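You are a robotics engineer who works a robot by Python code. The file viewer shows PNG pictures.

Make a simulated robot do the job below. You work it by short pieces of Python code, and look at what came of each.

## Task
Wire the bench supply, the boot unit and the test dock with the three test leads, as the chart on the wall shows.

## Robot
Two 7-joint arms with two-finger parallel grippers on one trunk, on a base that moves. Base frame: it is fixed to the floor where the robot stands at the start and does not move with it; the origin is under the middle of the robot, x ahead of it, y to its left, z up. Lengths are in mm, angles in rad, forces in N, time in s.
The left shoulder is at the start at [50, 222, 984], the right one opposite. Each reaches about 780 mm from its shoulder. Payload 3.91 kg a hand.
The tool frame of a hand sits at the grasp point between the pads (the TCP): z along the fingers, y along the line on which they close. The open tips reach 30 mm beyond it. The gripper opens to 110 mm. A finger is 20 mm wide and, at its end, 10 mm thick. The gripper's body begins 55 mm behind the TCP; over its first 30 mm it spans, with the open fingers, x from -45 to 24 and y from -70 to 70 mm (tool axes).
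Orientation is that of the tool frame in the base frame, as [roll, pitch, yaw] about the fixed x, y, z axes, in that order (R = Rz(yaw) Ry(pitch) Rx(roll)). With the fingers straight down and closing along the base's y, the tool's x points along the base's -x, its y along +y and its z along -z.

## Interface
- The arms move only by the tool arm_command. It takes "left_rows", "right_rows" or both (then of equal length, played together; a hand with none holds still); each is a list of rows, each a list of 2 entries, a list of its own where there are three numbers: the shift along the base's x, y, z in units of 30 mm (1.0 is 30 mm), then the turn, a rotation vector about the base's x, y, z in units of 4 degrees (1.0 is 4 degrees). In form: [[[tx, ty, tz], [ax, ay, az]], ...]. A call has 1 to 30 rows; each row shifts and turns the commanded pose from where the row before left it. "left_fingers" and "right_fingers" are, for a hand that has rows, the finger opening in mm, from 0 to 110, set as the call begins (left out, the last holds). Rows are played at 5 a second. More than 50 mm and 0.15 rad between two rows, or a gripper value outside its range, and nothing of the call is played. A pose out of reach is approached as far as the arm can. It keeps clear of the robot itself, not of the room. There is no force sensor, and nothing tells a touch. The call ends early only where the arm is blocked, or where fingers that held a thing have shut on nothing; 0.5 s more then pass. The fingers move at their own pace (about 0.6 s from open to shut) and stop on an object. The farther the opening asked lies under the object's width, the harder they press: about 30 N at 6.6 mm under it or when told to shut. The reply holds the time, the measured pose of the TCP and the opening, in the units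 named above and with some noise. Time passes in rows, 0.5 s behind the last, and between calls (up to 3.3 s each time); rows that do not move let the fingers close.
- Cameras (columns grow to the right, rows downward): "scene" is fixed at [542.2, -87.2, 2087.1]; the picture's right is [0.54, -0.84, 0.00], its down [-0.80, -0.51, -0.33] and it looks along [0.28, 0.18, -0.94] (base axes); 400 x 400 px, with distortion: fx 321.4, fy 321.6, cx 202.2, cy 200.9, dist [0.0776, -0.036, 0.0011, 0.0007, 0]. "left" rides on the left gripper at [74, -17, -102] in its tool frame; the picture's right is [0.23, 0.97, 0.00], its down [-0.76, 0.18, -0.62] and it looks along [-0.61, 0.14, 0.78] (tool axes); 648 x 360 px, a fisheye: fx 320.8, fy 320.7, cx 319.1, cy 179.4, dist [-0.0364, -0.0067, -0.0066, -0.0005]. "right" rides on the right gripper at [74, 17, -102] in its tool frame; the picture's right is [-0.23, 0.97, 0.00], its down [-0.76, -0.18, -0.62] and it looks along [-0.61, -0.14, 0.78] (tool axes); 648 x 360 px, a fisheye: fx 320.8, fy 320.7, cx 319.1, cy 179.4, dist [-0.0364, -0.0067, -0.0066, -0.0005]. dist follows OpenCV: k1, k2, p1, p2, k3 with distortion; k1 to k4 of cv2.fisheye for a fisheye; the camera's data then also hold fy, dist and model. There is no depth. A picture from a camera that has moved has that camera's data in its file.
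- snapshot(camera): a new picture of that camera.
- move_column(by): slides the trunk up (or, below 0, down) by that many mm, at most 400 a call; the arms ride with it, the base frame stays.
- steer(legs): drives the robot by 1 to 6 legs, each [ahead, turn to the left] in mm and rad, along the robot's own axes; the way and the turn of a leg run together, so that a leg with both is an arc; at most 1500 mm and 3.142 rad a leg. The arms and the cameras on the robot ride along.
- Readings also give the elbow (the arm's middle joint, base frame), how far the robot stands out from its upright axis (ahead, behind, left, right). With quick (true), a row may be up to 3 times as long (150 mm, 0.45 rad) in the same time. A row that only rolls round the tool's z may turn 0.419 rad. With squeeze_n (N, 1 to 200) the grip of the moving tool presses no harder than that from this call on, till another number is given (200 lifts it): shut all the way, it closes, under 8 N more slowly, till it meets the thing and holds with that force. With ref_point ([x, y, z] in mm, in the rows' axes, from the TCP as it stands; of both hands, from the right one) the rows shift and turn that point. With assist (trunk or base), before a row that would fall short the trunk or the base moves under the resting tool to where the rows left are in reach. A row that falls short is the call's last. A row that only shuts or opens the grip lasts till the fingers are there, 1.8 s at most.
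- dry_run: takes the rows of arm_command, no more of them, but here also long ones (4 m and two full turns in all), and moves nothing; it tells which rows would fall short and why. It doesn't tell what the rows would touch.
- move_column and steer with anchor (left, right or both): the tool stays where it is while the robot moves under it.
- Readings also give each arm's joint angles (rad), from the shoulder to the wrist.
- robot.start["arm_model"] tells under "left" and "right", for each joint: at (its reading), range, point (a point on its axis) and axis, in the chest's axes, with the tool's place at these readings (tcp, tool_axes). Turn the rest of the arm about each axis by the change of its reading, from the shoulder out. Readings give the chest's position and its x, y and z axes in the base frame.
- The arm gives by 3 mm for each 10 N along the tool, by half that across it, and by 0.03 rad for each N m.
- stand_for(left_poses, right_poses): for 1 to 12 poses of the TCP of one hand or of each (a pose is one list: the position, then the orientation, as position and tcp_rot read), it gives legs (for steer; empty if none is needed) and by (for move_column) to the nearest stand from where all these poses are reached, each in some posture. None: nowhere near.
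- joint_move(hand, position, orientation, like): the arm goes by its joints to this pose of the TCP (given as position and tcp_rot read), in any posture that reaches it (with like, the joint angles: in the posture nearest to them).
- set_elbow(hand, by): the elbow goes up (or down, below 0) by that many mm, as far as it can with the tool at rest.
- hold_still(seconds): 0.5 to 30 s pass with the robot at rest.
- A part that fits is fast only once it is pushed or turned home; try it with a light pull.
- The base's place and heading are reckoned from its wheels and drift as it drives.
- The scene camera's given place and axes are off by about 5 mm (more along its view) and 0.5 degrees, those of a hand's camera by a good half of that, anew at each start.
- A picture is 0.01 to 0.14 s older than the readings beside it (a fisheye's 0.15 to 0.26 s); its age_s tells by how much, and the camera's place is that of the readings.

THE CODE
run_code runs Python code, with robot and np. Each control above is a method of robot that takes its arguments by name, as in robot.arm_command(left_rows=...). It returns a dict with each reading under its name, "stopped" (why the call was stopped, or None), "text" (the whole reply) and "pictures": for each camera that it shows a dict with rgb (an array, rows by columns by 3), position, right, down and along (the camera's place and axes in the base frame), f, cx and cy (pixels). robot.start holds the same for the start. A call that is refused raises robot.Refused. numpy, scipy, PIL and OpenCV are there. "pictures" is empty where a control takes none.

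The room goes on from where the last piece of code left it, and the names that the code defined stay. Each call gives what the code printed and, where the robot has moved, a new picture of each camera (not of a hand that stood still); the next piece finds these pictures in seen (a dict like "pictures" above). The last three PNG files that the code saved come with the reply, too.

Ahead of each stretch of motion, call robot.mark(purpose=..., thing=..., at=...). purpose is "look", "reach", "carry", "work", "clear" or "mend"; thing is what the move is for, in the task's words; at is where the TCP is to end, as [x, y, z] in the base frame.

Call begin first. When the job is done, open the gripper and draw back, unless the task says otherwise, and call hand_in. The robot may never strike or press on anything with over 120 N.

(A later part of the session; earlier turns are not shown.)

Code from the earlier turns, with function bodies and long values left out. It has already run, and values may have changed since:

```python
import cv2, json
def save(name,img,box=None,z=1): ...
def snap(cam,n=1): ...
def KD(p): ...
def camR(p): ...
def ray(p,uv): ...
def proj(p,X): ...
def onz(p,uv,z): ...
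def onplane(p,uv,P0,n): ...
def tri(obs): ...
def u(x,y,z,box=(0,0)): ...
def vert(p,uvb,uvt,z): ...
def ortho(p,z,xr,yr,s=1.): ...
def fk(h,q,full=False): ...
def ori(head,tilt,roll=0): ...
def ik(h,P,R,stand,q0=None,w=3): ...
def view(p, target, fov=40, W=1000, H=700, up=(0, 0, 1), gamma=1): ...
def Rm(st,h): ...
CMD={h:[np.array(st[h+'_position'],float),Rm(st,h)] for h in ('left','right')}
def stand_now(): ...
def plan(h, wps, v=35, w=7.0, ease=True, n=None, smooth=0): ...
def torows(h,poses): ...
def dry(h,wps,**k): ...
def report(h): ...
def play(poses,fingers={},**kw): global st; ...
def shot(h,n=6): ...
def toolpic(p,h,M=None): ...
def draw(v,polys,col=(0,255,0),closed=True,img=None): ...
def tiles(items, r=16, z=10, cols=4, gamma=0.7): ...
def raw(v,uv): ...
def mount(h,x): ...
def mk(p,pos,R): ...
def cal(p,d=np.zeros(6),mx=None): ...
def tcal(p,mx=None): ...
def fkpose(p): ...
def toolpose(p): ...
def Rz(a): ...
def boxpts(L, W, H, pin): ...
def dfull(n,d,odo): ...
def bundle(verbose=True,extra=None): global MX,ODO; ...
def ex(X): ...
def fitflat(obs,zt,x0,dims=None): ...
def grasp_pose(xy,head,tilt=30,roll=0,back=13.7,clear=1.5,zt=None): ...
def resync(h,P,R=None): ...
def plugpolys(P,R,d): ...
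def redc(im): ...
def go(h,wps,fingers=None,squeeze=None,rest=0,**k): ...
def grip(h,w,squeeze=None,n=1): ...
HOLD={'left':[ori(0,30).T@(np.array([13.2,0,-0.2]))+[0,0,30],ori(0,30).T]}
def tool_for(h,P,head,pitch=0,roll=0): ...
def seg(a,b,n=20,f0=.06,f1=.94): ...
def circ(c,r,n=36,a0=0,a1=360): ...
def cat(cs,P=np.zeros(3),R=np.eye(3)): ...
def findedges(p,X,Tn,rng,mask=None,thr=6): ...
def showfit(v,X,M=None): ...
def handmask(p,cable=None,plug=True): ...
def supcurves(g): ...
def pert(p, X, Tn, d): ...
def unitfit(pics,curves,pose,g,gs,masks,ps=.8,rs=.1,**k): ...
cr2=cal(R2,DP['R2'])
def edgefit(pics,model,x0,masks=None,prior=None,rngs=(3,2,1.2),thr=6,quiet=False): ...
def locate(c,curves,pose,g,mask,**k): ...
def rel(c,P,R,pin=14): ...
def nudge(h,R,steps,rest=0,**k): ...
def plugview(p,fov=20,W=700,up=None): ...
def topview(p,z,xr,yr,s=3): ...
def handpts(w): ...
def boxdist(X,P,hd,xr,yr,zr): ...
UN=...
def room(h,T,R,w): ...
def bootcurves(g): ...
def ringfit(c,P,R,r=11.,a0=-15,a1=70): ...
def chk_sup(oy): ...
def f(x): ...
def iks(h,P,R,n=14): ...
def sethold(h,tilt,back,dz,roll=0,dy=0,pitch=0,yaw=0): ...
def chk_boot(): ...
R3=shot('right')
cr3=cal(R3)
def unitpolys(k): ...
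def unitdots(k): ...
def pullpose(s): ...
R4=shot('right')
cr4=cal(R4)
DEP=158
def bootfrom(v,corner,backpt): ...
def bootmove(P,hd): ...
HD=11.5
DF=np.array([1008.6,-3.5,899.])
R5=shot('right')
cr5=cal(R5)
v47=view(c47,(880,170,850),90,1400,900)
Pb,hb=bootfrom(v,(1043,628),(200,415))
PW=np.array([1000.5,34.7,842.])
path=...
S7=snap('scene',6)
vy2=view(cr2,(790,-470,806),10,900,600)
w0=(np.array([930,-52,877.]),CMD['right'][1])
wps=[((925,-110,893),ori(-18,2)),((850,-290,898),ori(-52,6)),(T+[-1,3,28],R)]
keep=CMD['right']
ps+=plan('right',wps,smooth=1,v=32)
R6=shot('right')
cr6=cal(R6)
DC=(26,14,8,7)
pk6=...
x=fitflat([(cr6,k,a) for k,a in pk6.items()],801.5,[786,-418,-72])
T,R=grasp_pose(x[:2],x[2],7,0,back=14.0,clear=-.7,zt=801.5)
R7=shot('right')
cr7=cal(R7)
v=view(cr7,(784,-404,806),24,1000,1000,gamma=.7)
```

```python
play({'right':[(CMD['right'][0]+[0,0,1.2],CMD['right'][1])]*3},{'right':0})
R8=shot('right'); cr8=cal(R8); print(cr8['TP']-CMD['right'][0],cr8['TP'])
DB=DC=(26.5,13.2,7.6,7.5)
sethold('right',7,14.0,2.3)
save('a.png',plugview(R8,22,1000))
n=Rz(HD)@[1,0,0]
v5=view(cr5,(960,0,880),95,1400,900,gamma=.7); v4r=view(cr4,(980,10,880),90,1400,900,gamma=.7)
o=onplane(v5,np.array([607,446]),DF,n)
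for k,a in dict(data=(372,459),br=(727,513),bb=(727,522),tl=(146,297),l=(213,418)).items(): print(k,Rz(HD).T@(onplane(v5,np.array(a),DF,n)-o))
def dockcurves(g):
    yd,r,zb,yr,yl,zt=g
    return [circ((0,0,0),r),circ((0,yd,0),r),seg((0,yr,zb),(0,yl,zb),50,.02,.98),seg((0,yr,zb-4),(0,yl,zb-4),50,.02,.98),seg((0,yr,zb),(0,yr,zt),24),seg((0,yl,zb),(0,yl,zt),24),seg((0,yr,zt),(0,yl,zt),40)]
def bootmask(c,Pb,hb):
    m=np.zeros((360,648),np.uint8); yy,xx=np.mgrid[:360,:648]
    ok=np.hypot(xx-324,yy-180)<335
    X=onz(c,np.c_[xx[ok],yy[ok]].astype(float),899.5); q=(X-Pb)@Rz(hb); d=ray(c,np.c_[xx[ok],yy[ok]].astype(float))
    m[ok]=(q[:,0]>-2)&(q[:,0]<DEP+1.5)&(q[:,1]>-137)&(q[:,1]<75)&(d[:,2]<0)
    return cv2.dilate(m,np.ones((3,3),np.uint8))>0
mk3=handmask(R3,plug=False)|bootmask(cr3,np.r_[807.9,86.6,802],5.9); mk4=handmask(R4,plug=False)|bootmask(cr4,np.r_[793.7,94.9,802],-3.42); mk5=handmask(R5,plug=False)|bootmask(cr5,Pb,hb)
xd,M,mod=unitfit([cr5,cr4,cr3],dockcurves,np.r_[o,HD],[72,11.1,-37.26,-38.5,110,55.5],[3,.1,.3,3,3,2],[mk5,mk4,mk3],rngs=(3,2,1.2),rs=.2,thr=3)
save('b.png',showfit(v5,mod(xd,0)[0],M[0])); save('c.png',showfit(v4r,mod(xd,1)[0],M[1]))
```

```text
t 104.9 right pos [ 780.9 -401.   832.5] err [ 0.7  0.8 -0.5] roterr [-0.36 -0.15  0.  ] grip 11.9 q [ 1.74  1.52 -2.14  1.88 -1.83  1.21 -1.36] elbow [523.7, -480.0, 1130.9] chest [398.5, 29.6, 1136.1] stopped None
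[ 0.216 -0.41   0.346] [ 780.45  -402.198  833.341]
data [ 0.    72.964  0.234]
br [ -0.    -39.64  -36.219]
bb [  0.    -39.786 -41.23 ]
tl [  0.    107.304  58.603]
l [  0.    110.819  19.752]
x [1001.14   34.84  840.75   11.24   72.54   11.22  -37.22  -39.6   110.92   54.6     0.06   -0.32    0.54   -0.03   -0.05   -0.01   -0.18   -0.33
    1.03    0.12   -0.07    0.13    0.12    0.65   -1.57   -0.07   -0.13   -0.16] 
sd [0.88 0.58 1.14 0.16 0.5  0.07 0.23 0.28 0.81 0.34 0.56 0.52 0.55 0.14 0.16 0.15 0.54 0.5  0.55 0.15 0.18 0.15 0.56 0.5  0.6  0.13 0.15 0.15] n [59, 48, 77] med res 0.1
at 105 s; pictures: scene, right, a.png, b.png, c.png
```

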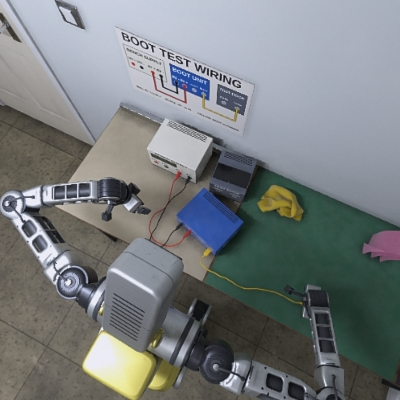

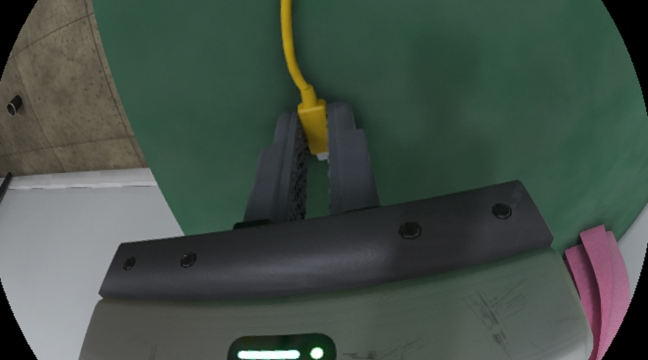

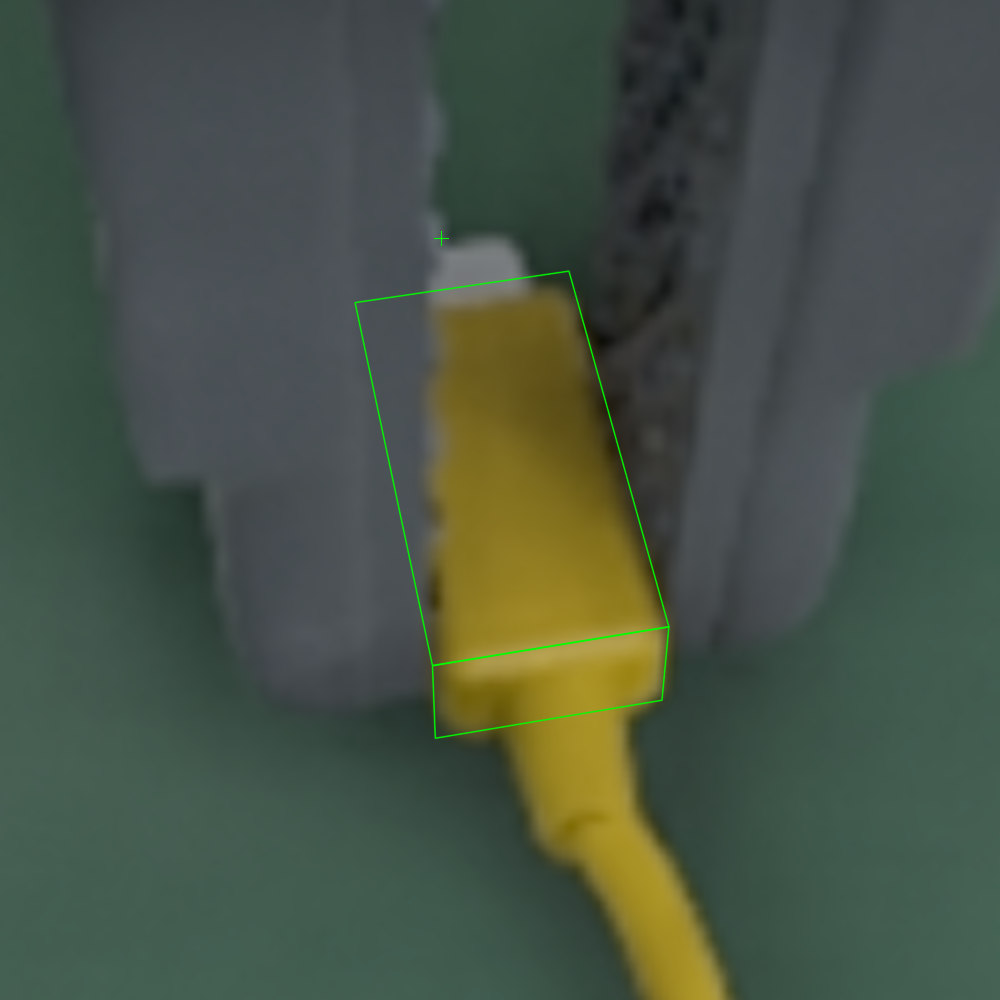

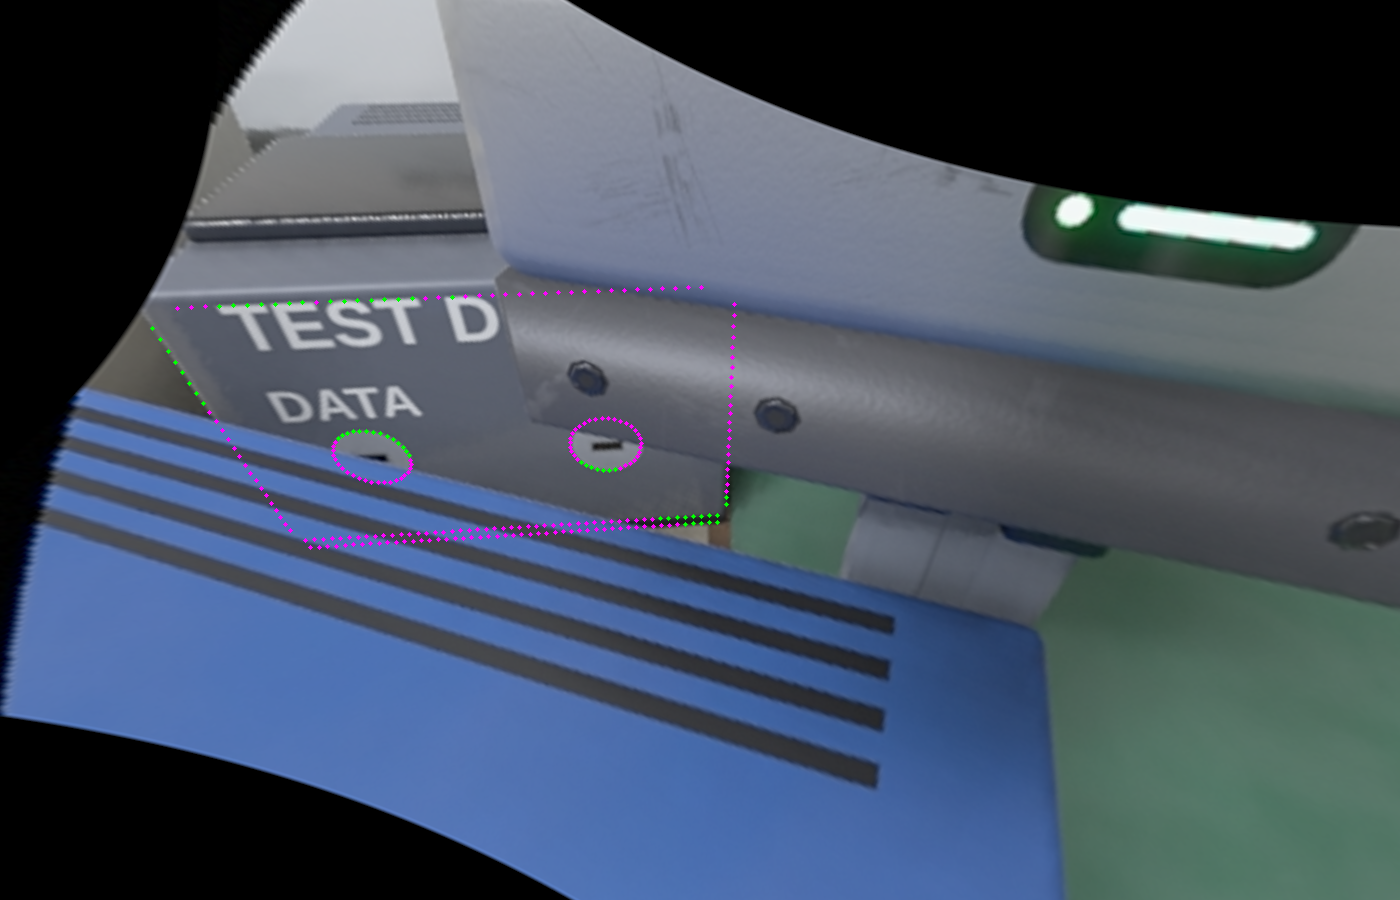

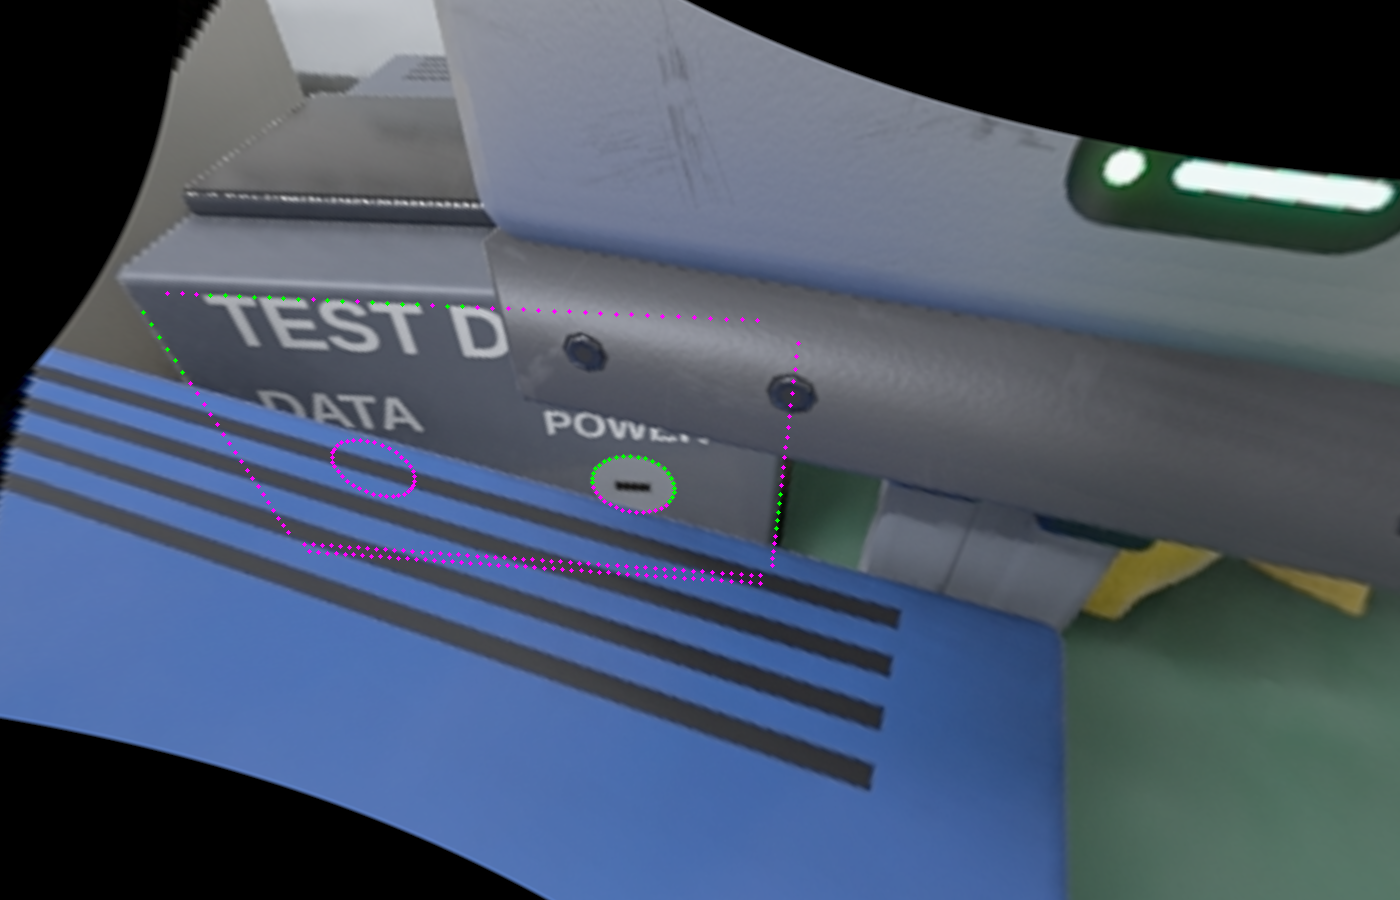

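```python
sethold('right',7,13.4,2.3)
HD=11.3; PW=np.array([1001.0,34.8,841.8]); GD=xd[4:10]
w=tool_for('right',PW+Rz(HD)@[-17,-40,3],HD)
wps=[tool_for('right',(793,-405,845),-69),tool_for('right',(870,-300,868),-42),tool_for('right',(945,-160,868),-10),tool_for('right',(978,-62,855),9),w]
dry('right',wps+[tool_for('right',PW+Rz(HD)@[8,0,0],HD)])
print([[room('right',p,r,13)[0][k][1] for k in('boot','dock')] for p,r in plan('right',wps,smooth=1,v=28)])
robot.mark(purpose='carry',thing='yellow test lead',at=tool_for('right',PW+Rz(HD)@[-12,0,0],HD)[0].tolist())
go('right',wps,smooth=1,v=28,rest=2)
R9=shot('right',10); cr9=cal(R9); print(cr9['TP']-CMD['right'][0],cr9['TP'])
mk9=handmask(R9)|bootmask(cr9,Pb,hb)
P,R,X,M=locate(cr9,dockcurves,np.r_[PW,HD],GD,mk9,thr=3,rngs=(6,3,1.5,1.2)); e=rel(cr9,P,R,7)
save('a.png',showfit(view(cr9,PW,90,1400,900,gamma=.7),X,M))
save('b.png',plugview(R9,22,800))
```

```text
every row is in reach
[[335.5, 427.7], [322.1, 413.5], [301.8, 392.3], [276.8, 365.7], [252.0, 339.3], [226.9, 312.8], [201.4, 286.1], [175.3, 259.3], [149.4, 232.3], [124.2, 203.6], [99.9, 175.1], [76.5, 147.1], [54.5, 119.5], [37.4, 92.8], [32.7, 67.3], [34.0, 44.6], [35.6, 26.9], [36.1, 21.0]]
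t 109.0 right pos [975.4  -8.9 870.5] err [-0.   2.2 -1.8] roterr [ 0.34 -0.1   0.06] grip 11.9 q [ 1.58  0.27 -1.88  1.1  -1.5   1.21 -2.41] elbow [763.9, -224.3, 1131.4] chest [399.3, 28.1, 1134.4] stopped None
[-0.564  1.293 -0.286] [974.878  -9.804 871.99 ]
unit at [1000.2    34.61  841.07] heading 11.36 rot [ 0.01 -0.   -0.  ] n 149
face rel [-16.44 -38.43   3.48] tip rel [ -9.44 -38.44   3.5 ] yaw,pitch,roll [-0.03 -0.18  0.29]
at 109 s; pictures: scene, right, a.png, b.png
```

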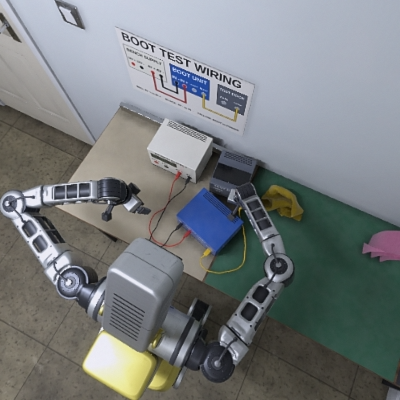

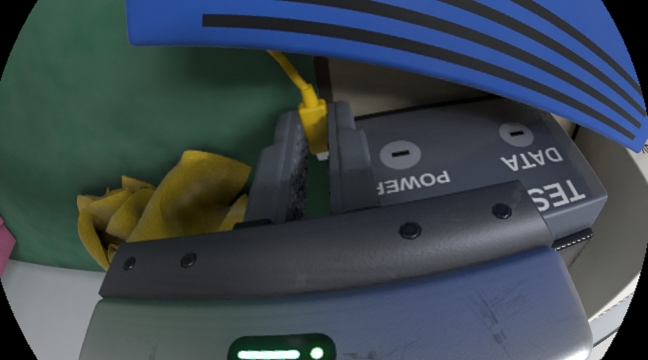

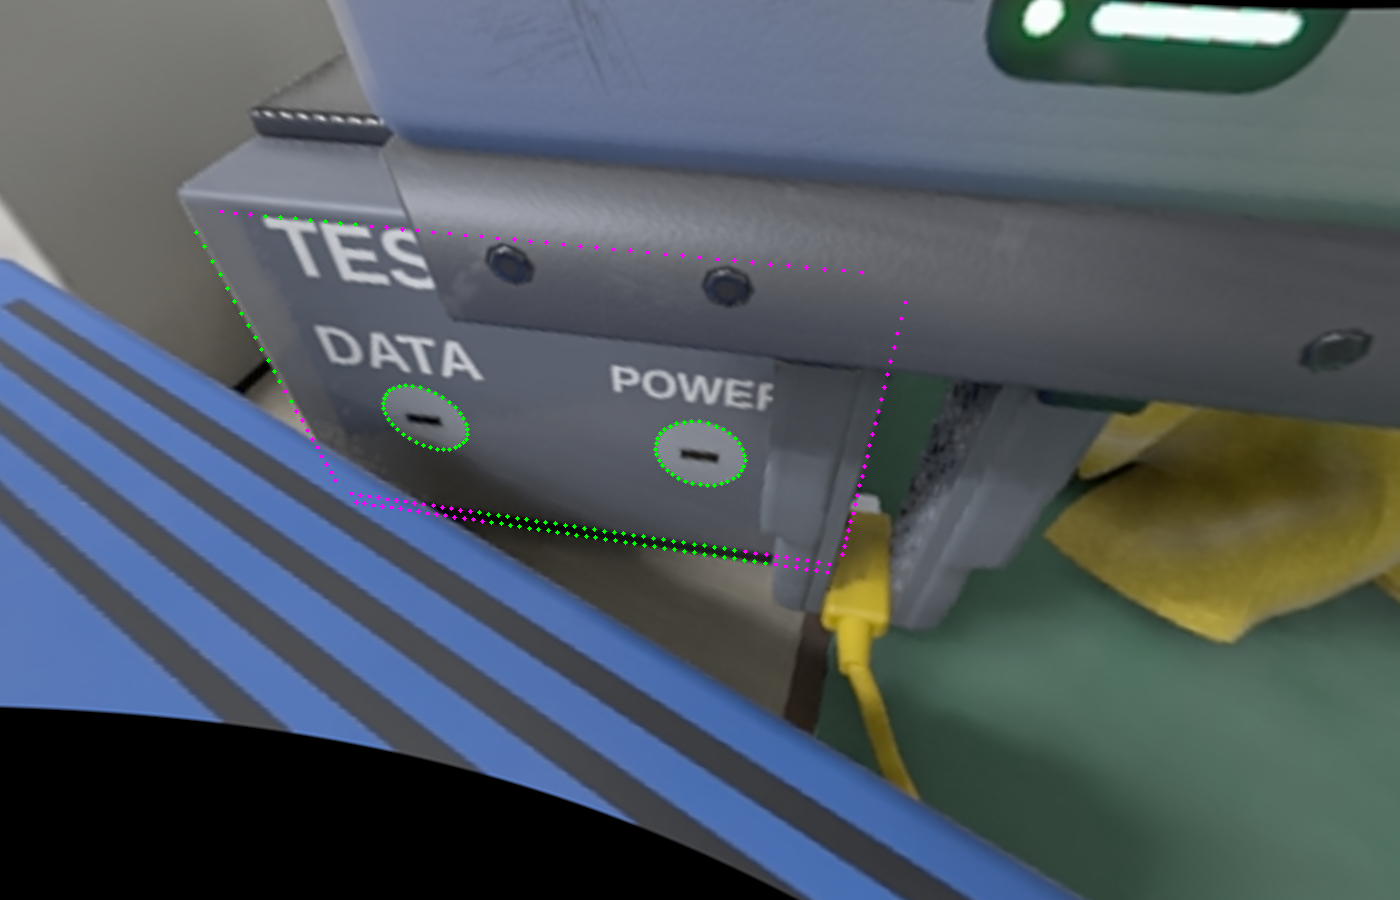

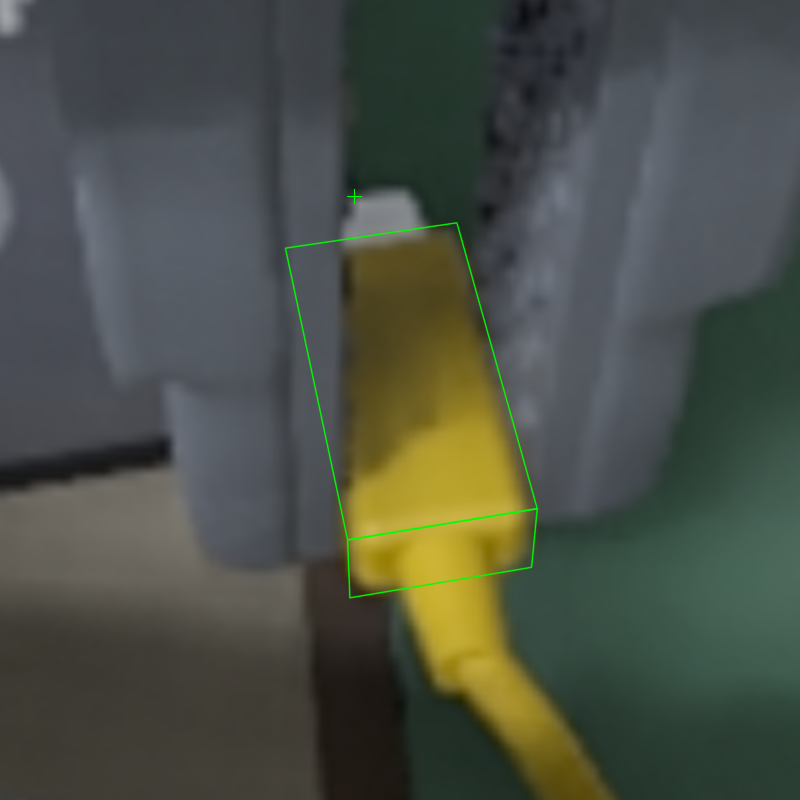

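```python
e9=e.copy(); d=np.array([-13.5,.2,2.4])-e
nudge('right',Rz(HD),[d*.3,d*.75,d],rest=2)
R10=shot('right',10); cr10=cal(R10); print(cr10['TP']-CMD['right'][0],cr10['TP'])
mk10=handmask(R10)|bootmask(cr10,Pb,hb)
P,R,X,M=locate(cr10,dockcurves,np.r_[PW,HD],GD,mk10,thr=3,rngs=(6,3,1.5,1.2)); e=rel(cr10,P,R,7); print('seen',e-e9,'asked',d,'read',Rz(HD).T@(cr10['TP']-cr9['TP']))
save('a.png',showfit(view(cr10,PW,90,1400,900,gamma=.7),X,M))
save('b.png',plugview(R10,22,1000))
xd2,M,mod=unitfit([cr10,cr9,cr5,cr4,cr3],dockcurves,np.r_[PW,HD],GD,[3,.3,1,3,3,2],[mk10,mk9,mk5,mk4,mk3],rngs=(3,2,1.2),rs=.2,thr=3)
```

```text
t 110.1 right pos [971.4  27.1 868.7] err [ 0.6 -0.3 -2.5] roterr [ 0.28 -0.05 -0.06] grip 11.9 q [ 1.57  0.16 -1.87  1.03 -1.5   1.22 -2.38] elbow [766.3, -190.5, 1130.2] chest [399.3, 28.1, 1134.4] stopped None
[ 0.746 -0.353 -1.034] [971.501  27.008 870.16 ]
unit at [1002.1    34.06  840.54] heading 11.49 rot [-0.02 -0.05 -0.  ] n 52
face rel [-14.25  -0.76   2.19] tip rel [-7.25 -0.79  2.22] yaw,pitch,roll [-0.22 -0.23  0.22]
seen [ 2.191 37.67  -1.288] asked [ 2.94  38.632 -1.082] read [ 3.902 36.761 -1.83 ]
x [1000.64   34.29  841.43   11.26   72.56   11.17  -36.99  -39.35  110.68   54.19   -0.73    0.63    0.28    0.03    0.07   -0.05    0.66   -0.16
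   -0.06    0.05   -0.06   -0.05    0.26   -0.25    0.4    -0.07   -0.14   -0.01   -0.08   -0.65    1.07    0.07   -0.13    0.21   -0.12    0.43
   -1.69   -0.12   -0.03   -0.16] 
sd [0.94 0.48 1.16 0.12 0.56 0.09 0.32 0.32 0.85 0.41 0.46 0.47 0.45 0.16 0.15 0.15 0.44 0.38 0.46 0.13 0.13 0.13 0.53 0.46 0.48 0.14 0.15 0.14 0.48
 0.4  0.46 0.14 0.17 0.14 0.53 0.42 0.6  0.13 0.16 0.13] n [52, 150, 58, 48, 74] med res 0.11
at 110 s; pictures: scene, right, a.png, b.png
```

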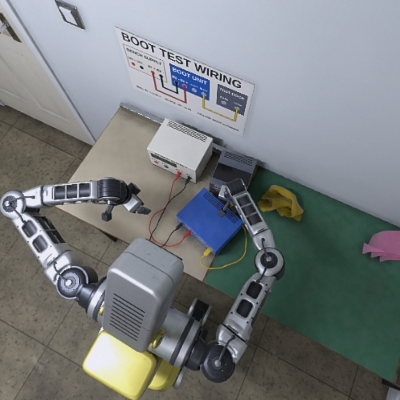

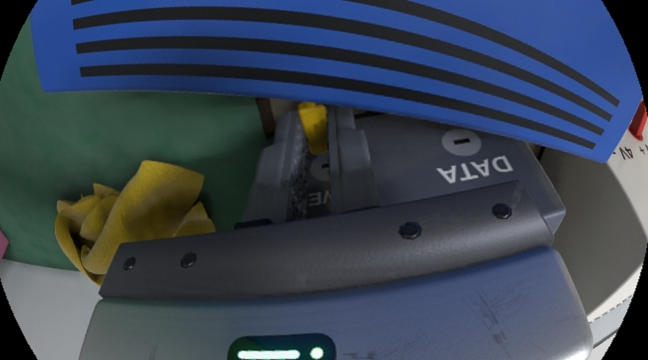

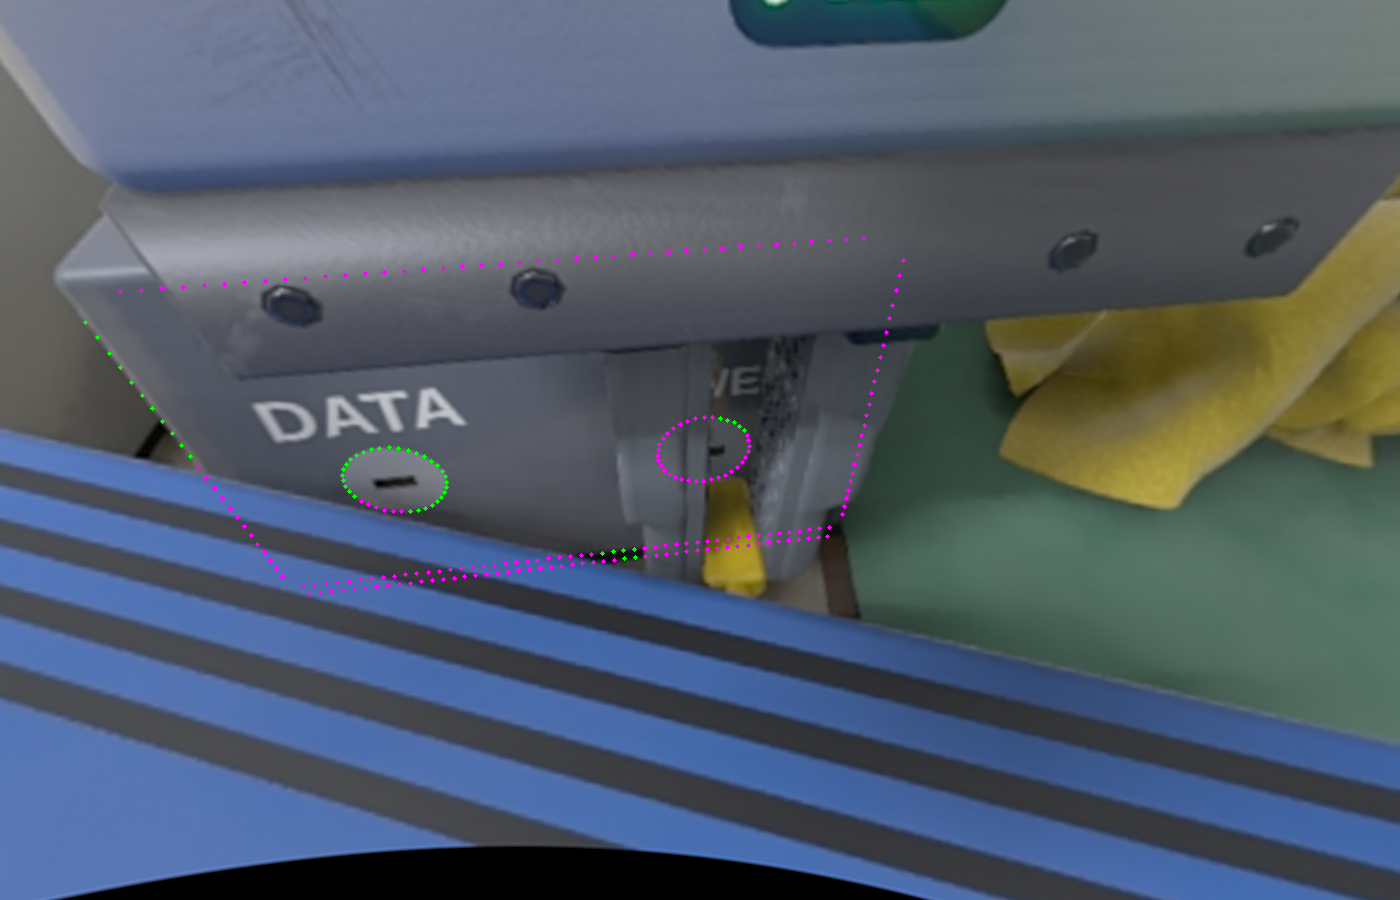

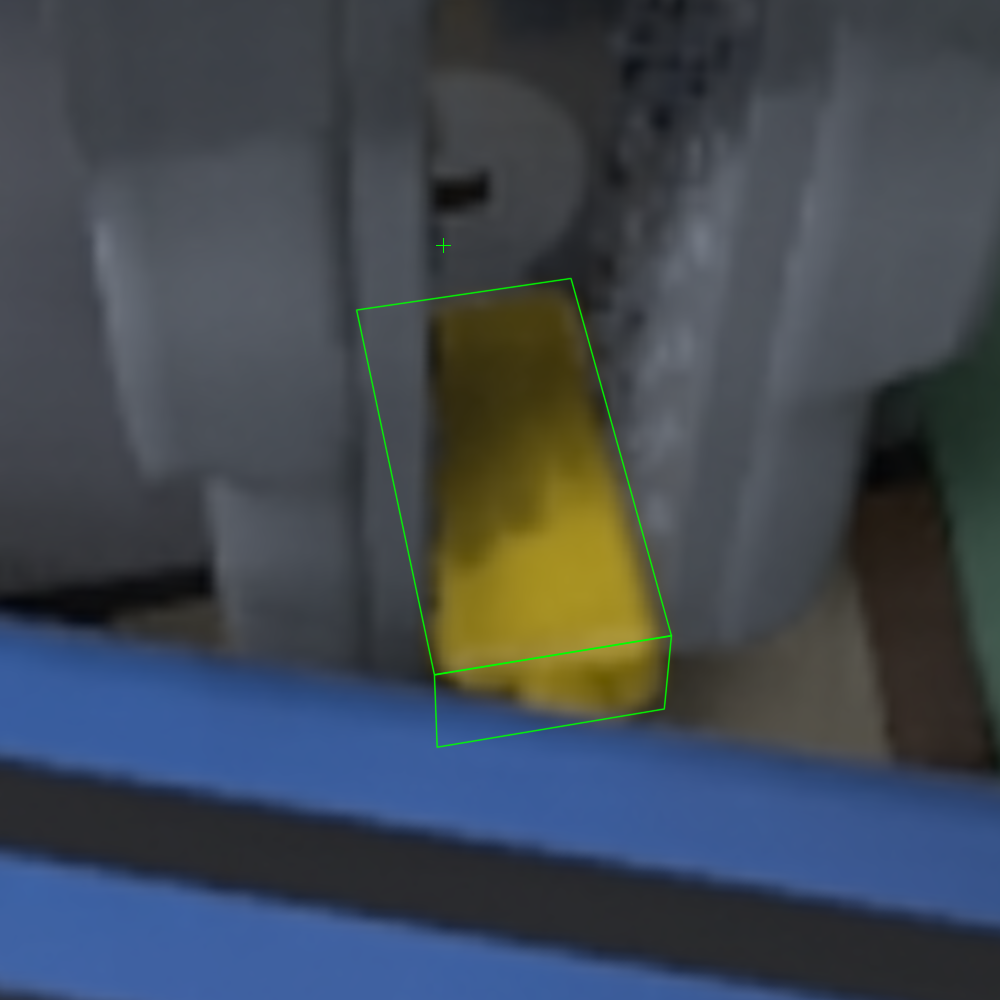

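```python
robot.mark(purpose='work',thing='yellow test lead',at=(CMD['right'][0]+Rz(HD)@[13,1,0]).tolist())
nudge('right',Rz(HD),[(s,1.0,0) for s in (2.5,4.5,6.5,8.5)],rest=2)
def chk_dock():
    p=shot('right',12); c=cal(p); print(Rz(HD).T@(c['TP']-CMD['right'][0]),c['TP'])
    P,R,X,M=locate(c,dockcurves,np.r_[1001.3,34.3,841,HD],GD,handmask(p)|bootmask(c,Pb,hb),thr=3,rngs=(6,3,1.5,1.2)); return p,rel(c,P,R,7)
def tipview(p,W=700):
    h=p['h']; v=view(tcal(p),HOLD[h][0],12,W,W,up=HOLD[h][1][:,2]); im=v['rgb']; return np.clip(255*(im/np.percentile(im[:W//2],99.5)/1.15)**.9,0,255)
R11,e=chk_dock()
save('a.png',np.hstack([tipview(R10),tipview(R11)]))
```

```text
t 111.5 right pos [976.1  30.8 869.9] err [-2.8  0.8 -1.3] roterr [ 0.1   0.26 -0.13] grip 11.9 q [ 1.56  0.13 -1.86  0.96 -1.49  1.24 -2.41] elbow [765.7, -179.7, 1126.5] chest [397.1, 29.1, 1134.7] stopped None
[-2.886  0.489 -0.744] [975.969  29.922 870.449]
unit at [1001.6    34.72  839.21] heading 11.42 rot [-0.02  0.02 -0.  ] n 65
face rel [-9.14  0.38  3.69] tip rel [-2.14  0.35  3.65] yaw,pitch,roll [-0.26  0.29  0.16]
at 112 s; pictures: scene, right, a.png
```

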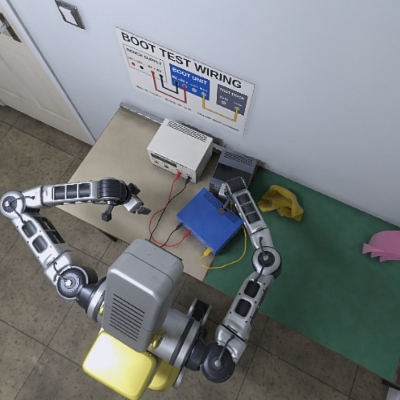

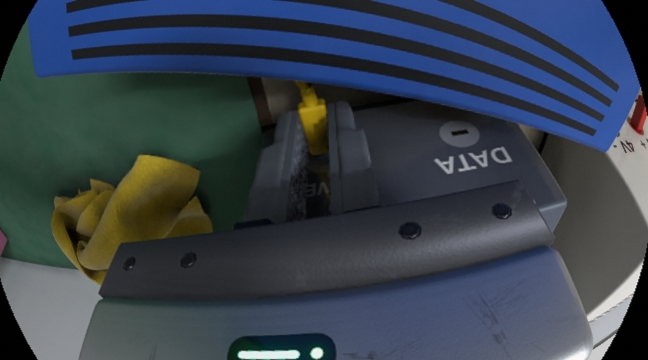

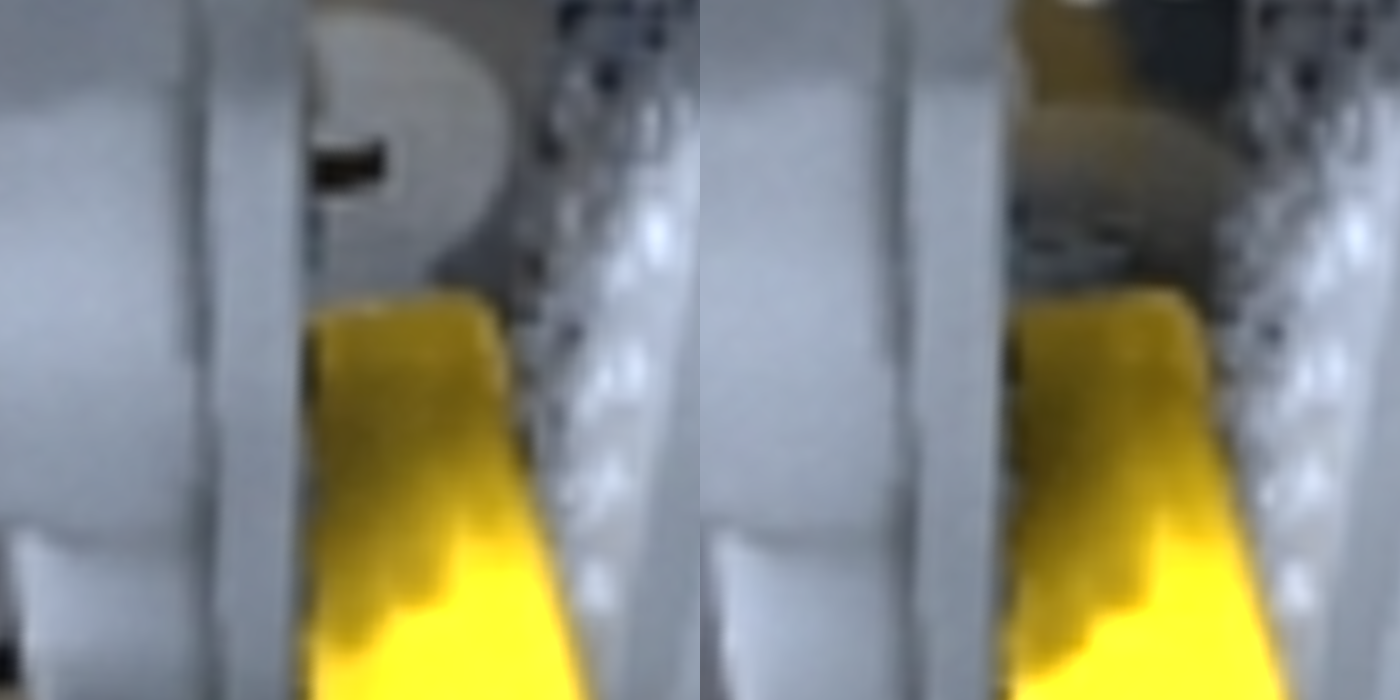

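```python
nudge('right',Rz(HD),[(2,0,.2),(4,0,.3)],rest=2)
R12,e=chk_dock()
save('a.png',np.hstack([tipview(R11),tipview(R12)]))
```

```text
t 112.4 right pos [979.3  30.8 870.9] err [-3.5  0.  -0.6] roterr [0.04 0.84 0.16] grip 11.9 q [ 1.55  0.12 -1.85  0.93 -1.48  1.25 -2.44] elbow [765.8, -179.0, 1123.8] chest [396.8, 29.2, 1134.6] stopped None
[-4.411 -0.279 -0.241] [978.546  29.653 871.253]
unit at [1001.77   33.99  839.73] heading 11.25 rot [0.01 0.1  0.  ] n 75
face rel [-6.94  0.42  3.83] tip rel [0.06 0.44 3.72] yaw,pitch,roll [0.15 0.88 0.23]
at 112 s; pictures: scene, a.png
```

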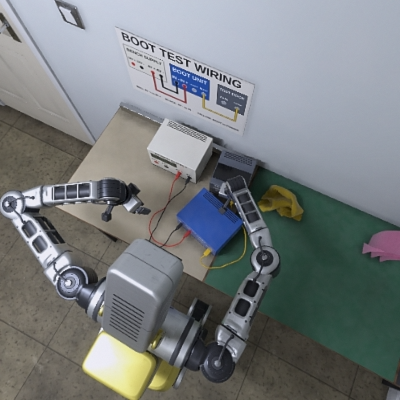

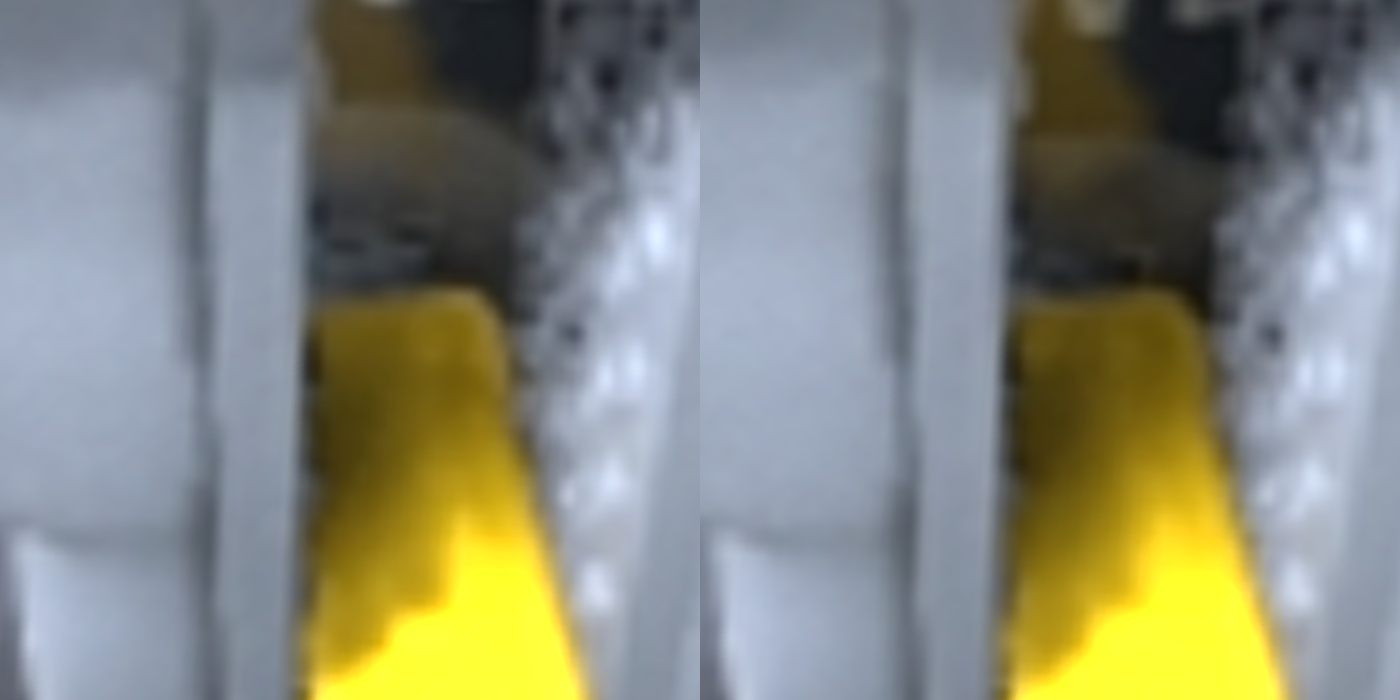

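```python
nudge('right',Rz(HD),[(2.5,0,.1),(5,0,.2),(7.5,0,.2)],rest=2)
R13,e=chk_dock()
save('a.png',np.hstack([tipview(R12),tipview(R13)]))
L48=shot('left'); save('b.png',view(cal(L48),(900,220,850),85,1200,800)['rgb'])
```

```text
t 113.5 right pos [985.1  31.5 870.9] err [-5.1 -0.8 -0.8] roterr [-0.15  0.92  0.03] grip 11.9 q [ 1.54  0.09 -1.85  0.86 -1.47  1.26 -2.48] elbow [765.0, -170.4, 1122.1] chest [396.7, 28.9, 1134.7] stopped None
[-4.672 -0.287 -0.575] [985.646  31.064 871.119]
unit at [1005.49   34.68  839.5 ] heading 12.21 rot [ 0.13  0.   -0.  ] n 109
face rel [-3.58  0.42  3.86] tip rel [3.42 0.31 3.74] yaw,pitch,roll [-0.88  0.95  0.16]
at 114 s; pictures: scene, right, a.png, b.png
```

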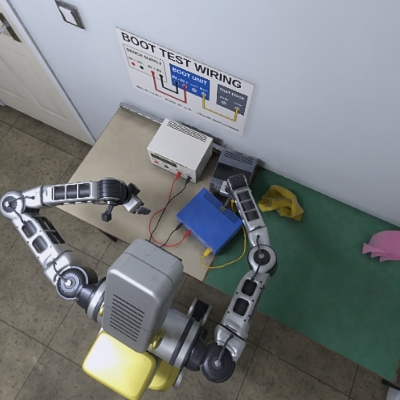

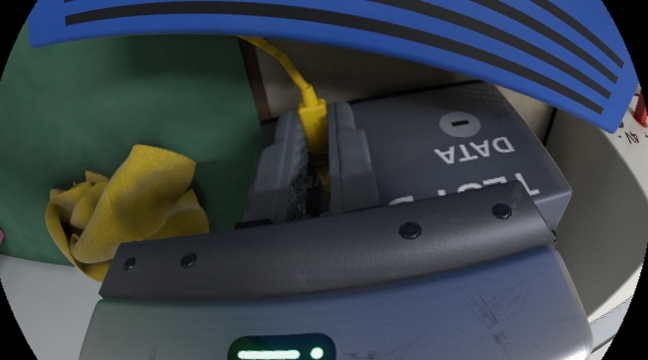

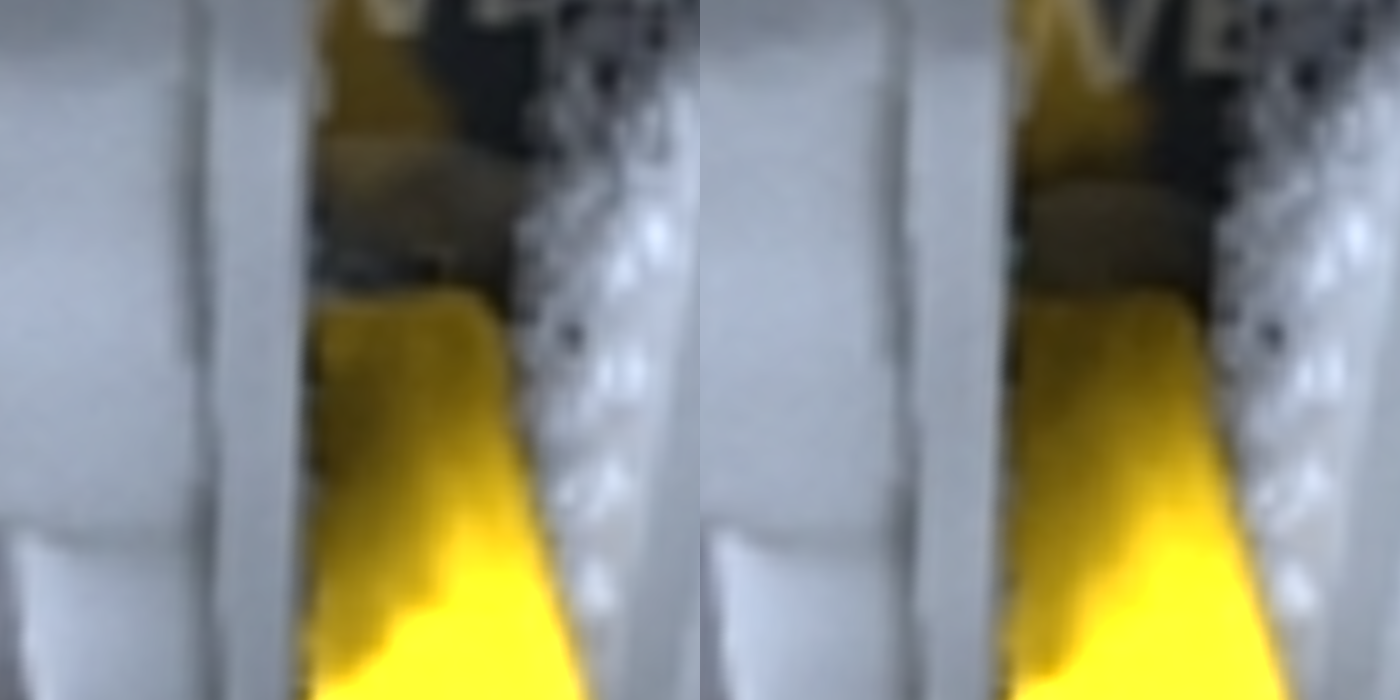

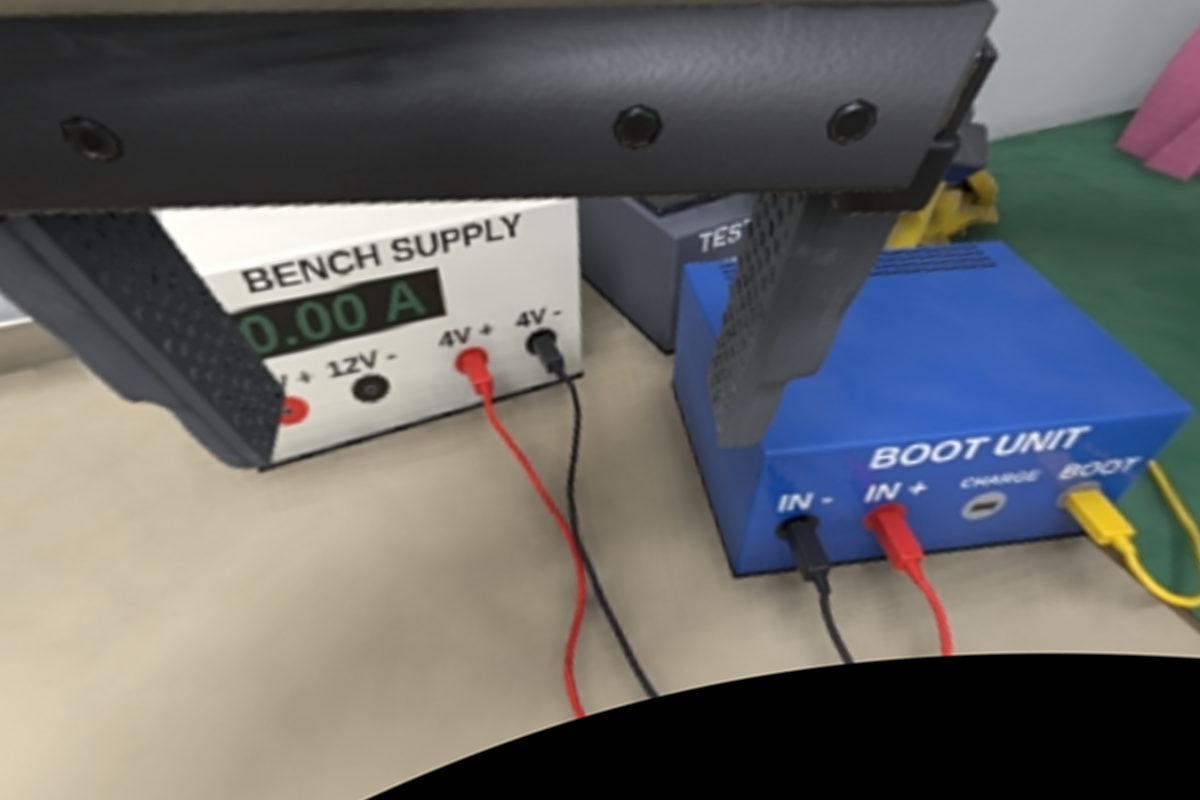

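```python
nudge('right',Rz(HD),[(2,0,0),(4,0,0)],rest=2)
R14,e=chk_dock()
save('a.png',np.hstack([tipview(R13),tipview(R14)]))
```

```text
t 114.4 right pos [987.6  30.4 872. ] err [-6.5 -2.6  0.3] roterr [-0.34  1.52  0.07] grip 11.9 q [ 1.54  0.08 -1.84  0.82 -1.46  1.27 -2.5 ] elbow [763.8, -164.4, 1119.6] chest [396.2, 28.2, 1135.6] stopped None
[-7.101 -1.271  0.397] [987.379  30.407 872.09 ]
unit at [1006.76   33.89  840.29] heading 12.33 rot [ 0.28 -0.07 -0.  ] n 125
face rel [-3.38  0.42  3.86] tip rel [3.61 0.3  3.69] yaw,pitch,roll [-0.95  1.44  0.2 ]
at 114 s; pictures: scene, a.png
```

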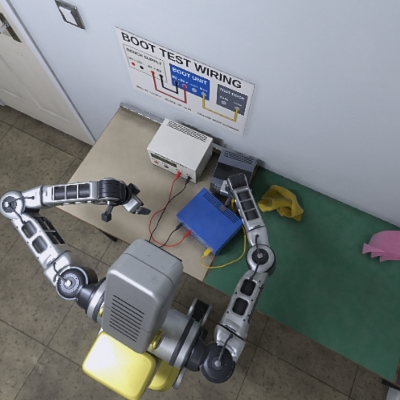

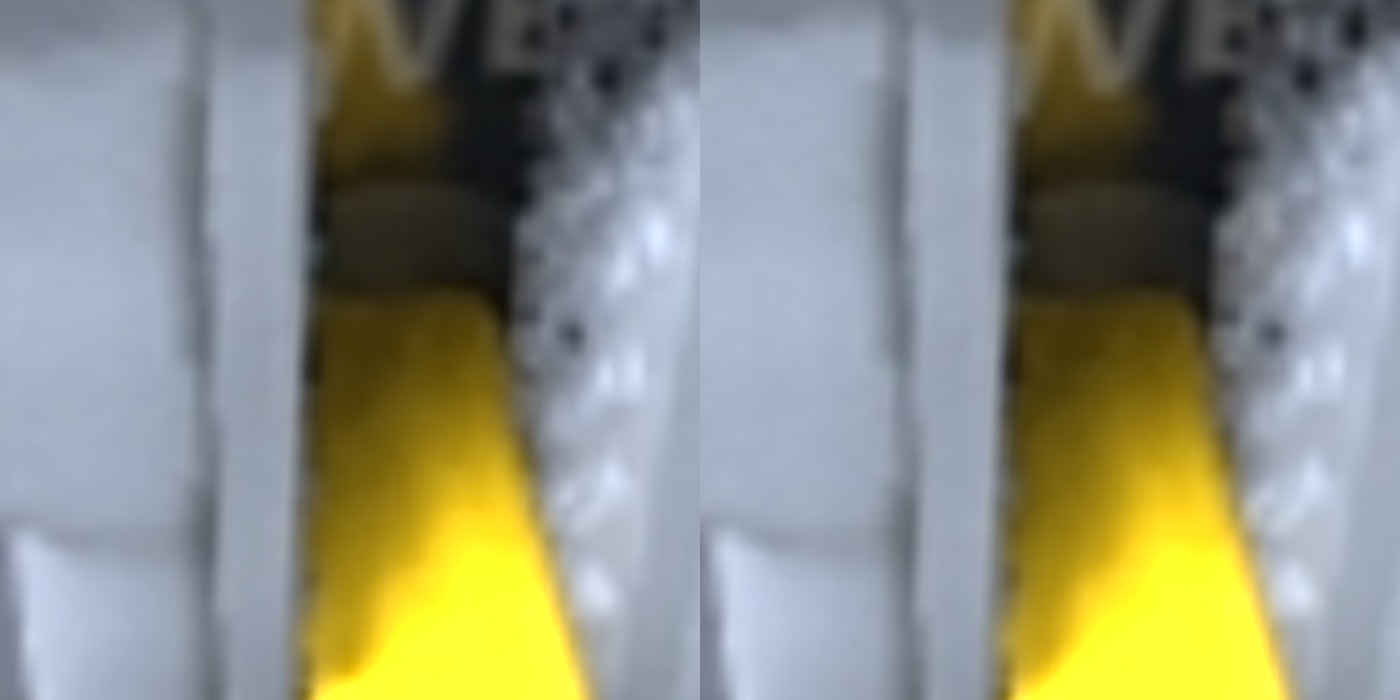

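```python
nudge('right',Rz(HD),[(-4.5,-.3,0),(-8.2,-.5,0),(-9.8,-.5,0)],rest=2)
R15,e=chk_dock()
save('a.png',np.hstack([tipview(R14),tipview(R15)]))
```

```text
t 115.5 right pos [985.7  31.5 869.7] err [ 1.1  0.9 -2. ] roterr [ 0.11 -0.08 -0.08] grip 11.9 q [ 1.55  0.11 -1.85  0.91 -1.49  1.24 -2.45] elbow [765.1, -175.0, 1123.6] chest [398.9, 29.5, 1134.9] stopped None
[ 1.163 -0.222 -1.063] [985.766  30.644 870.631]
unit at [1005.92   34.3   839.66] heading 12.43 rot [ 0.09  0.03 -0.  ] n 105
face rel [-3.36  0.49  3.53] tip rel [3.64 0.35 3.54] yaw,pitch,roll [-1.15 -0.09  0.26]
at 116 s; pictures: scene, a.png
```

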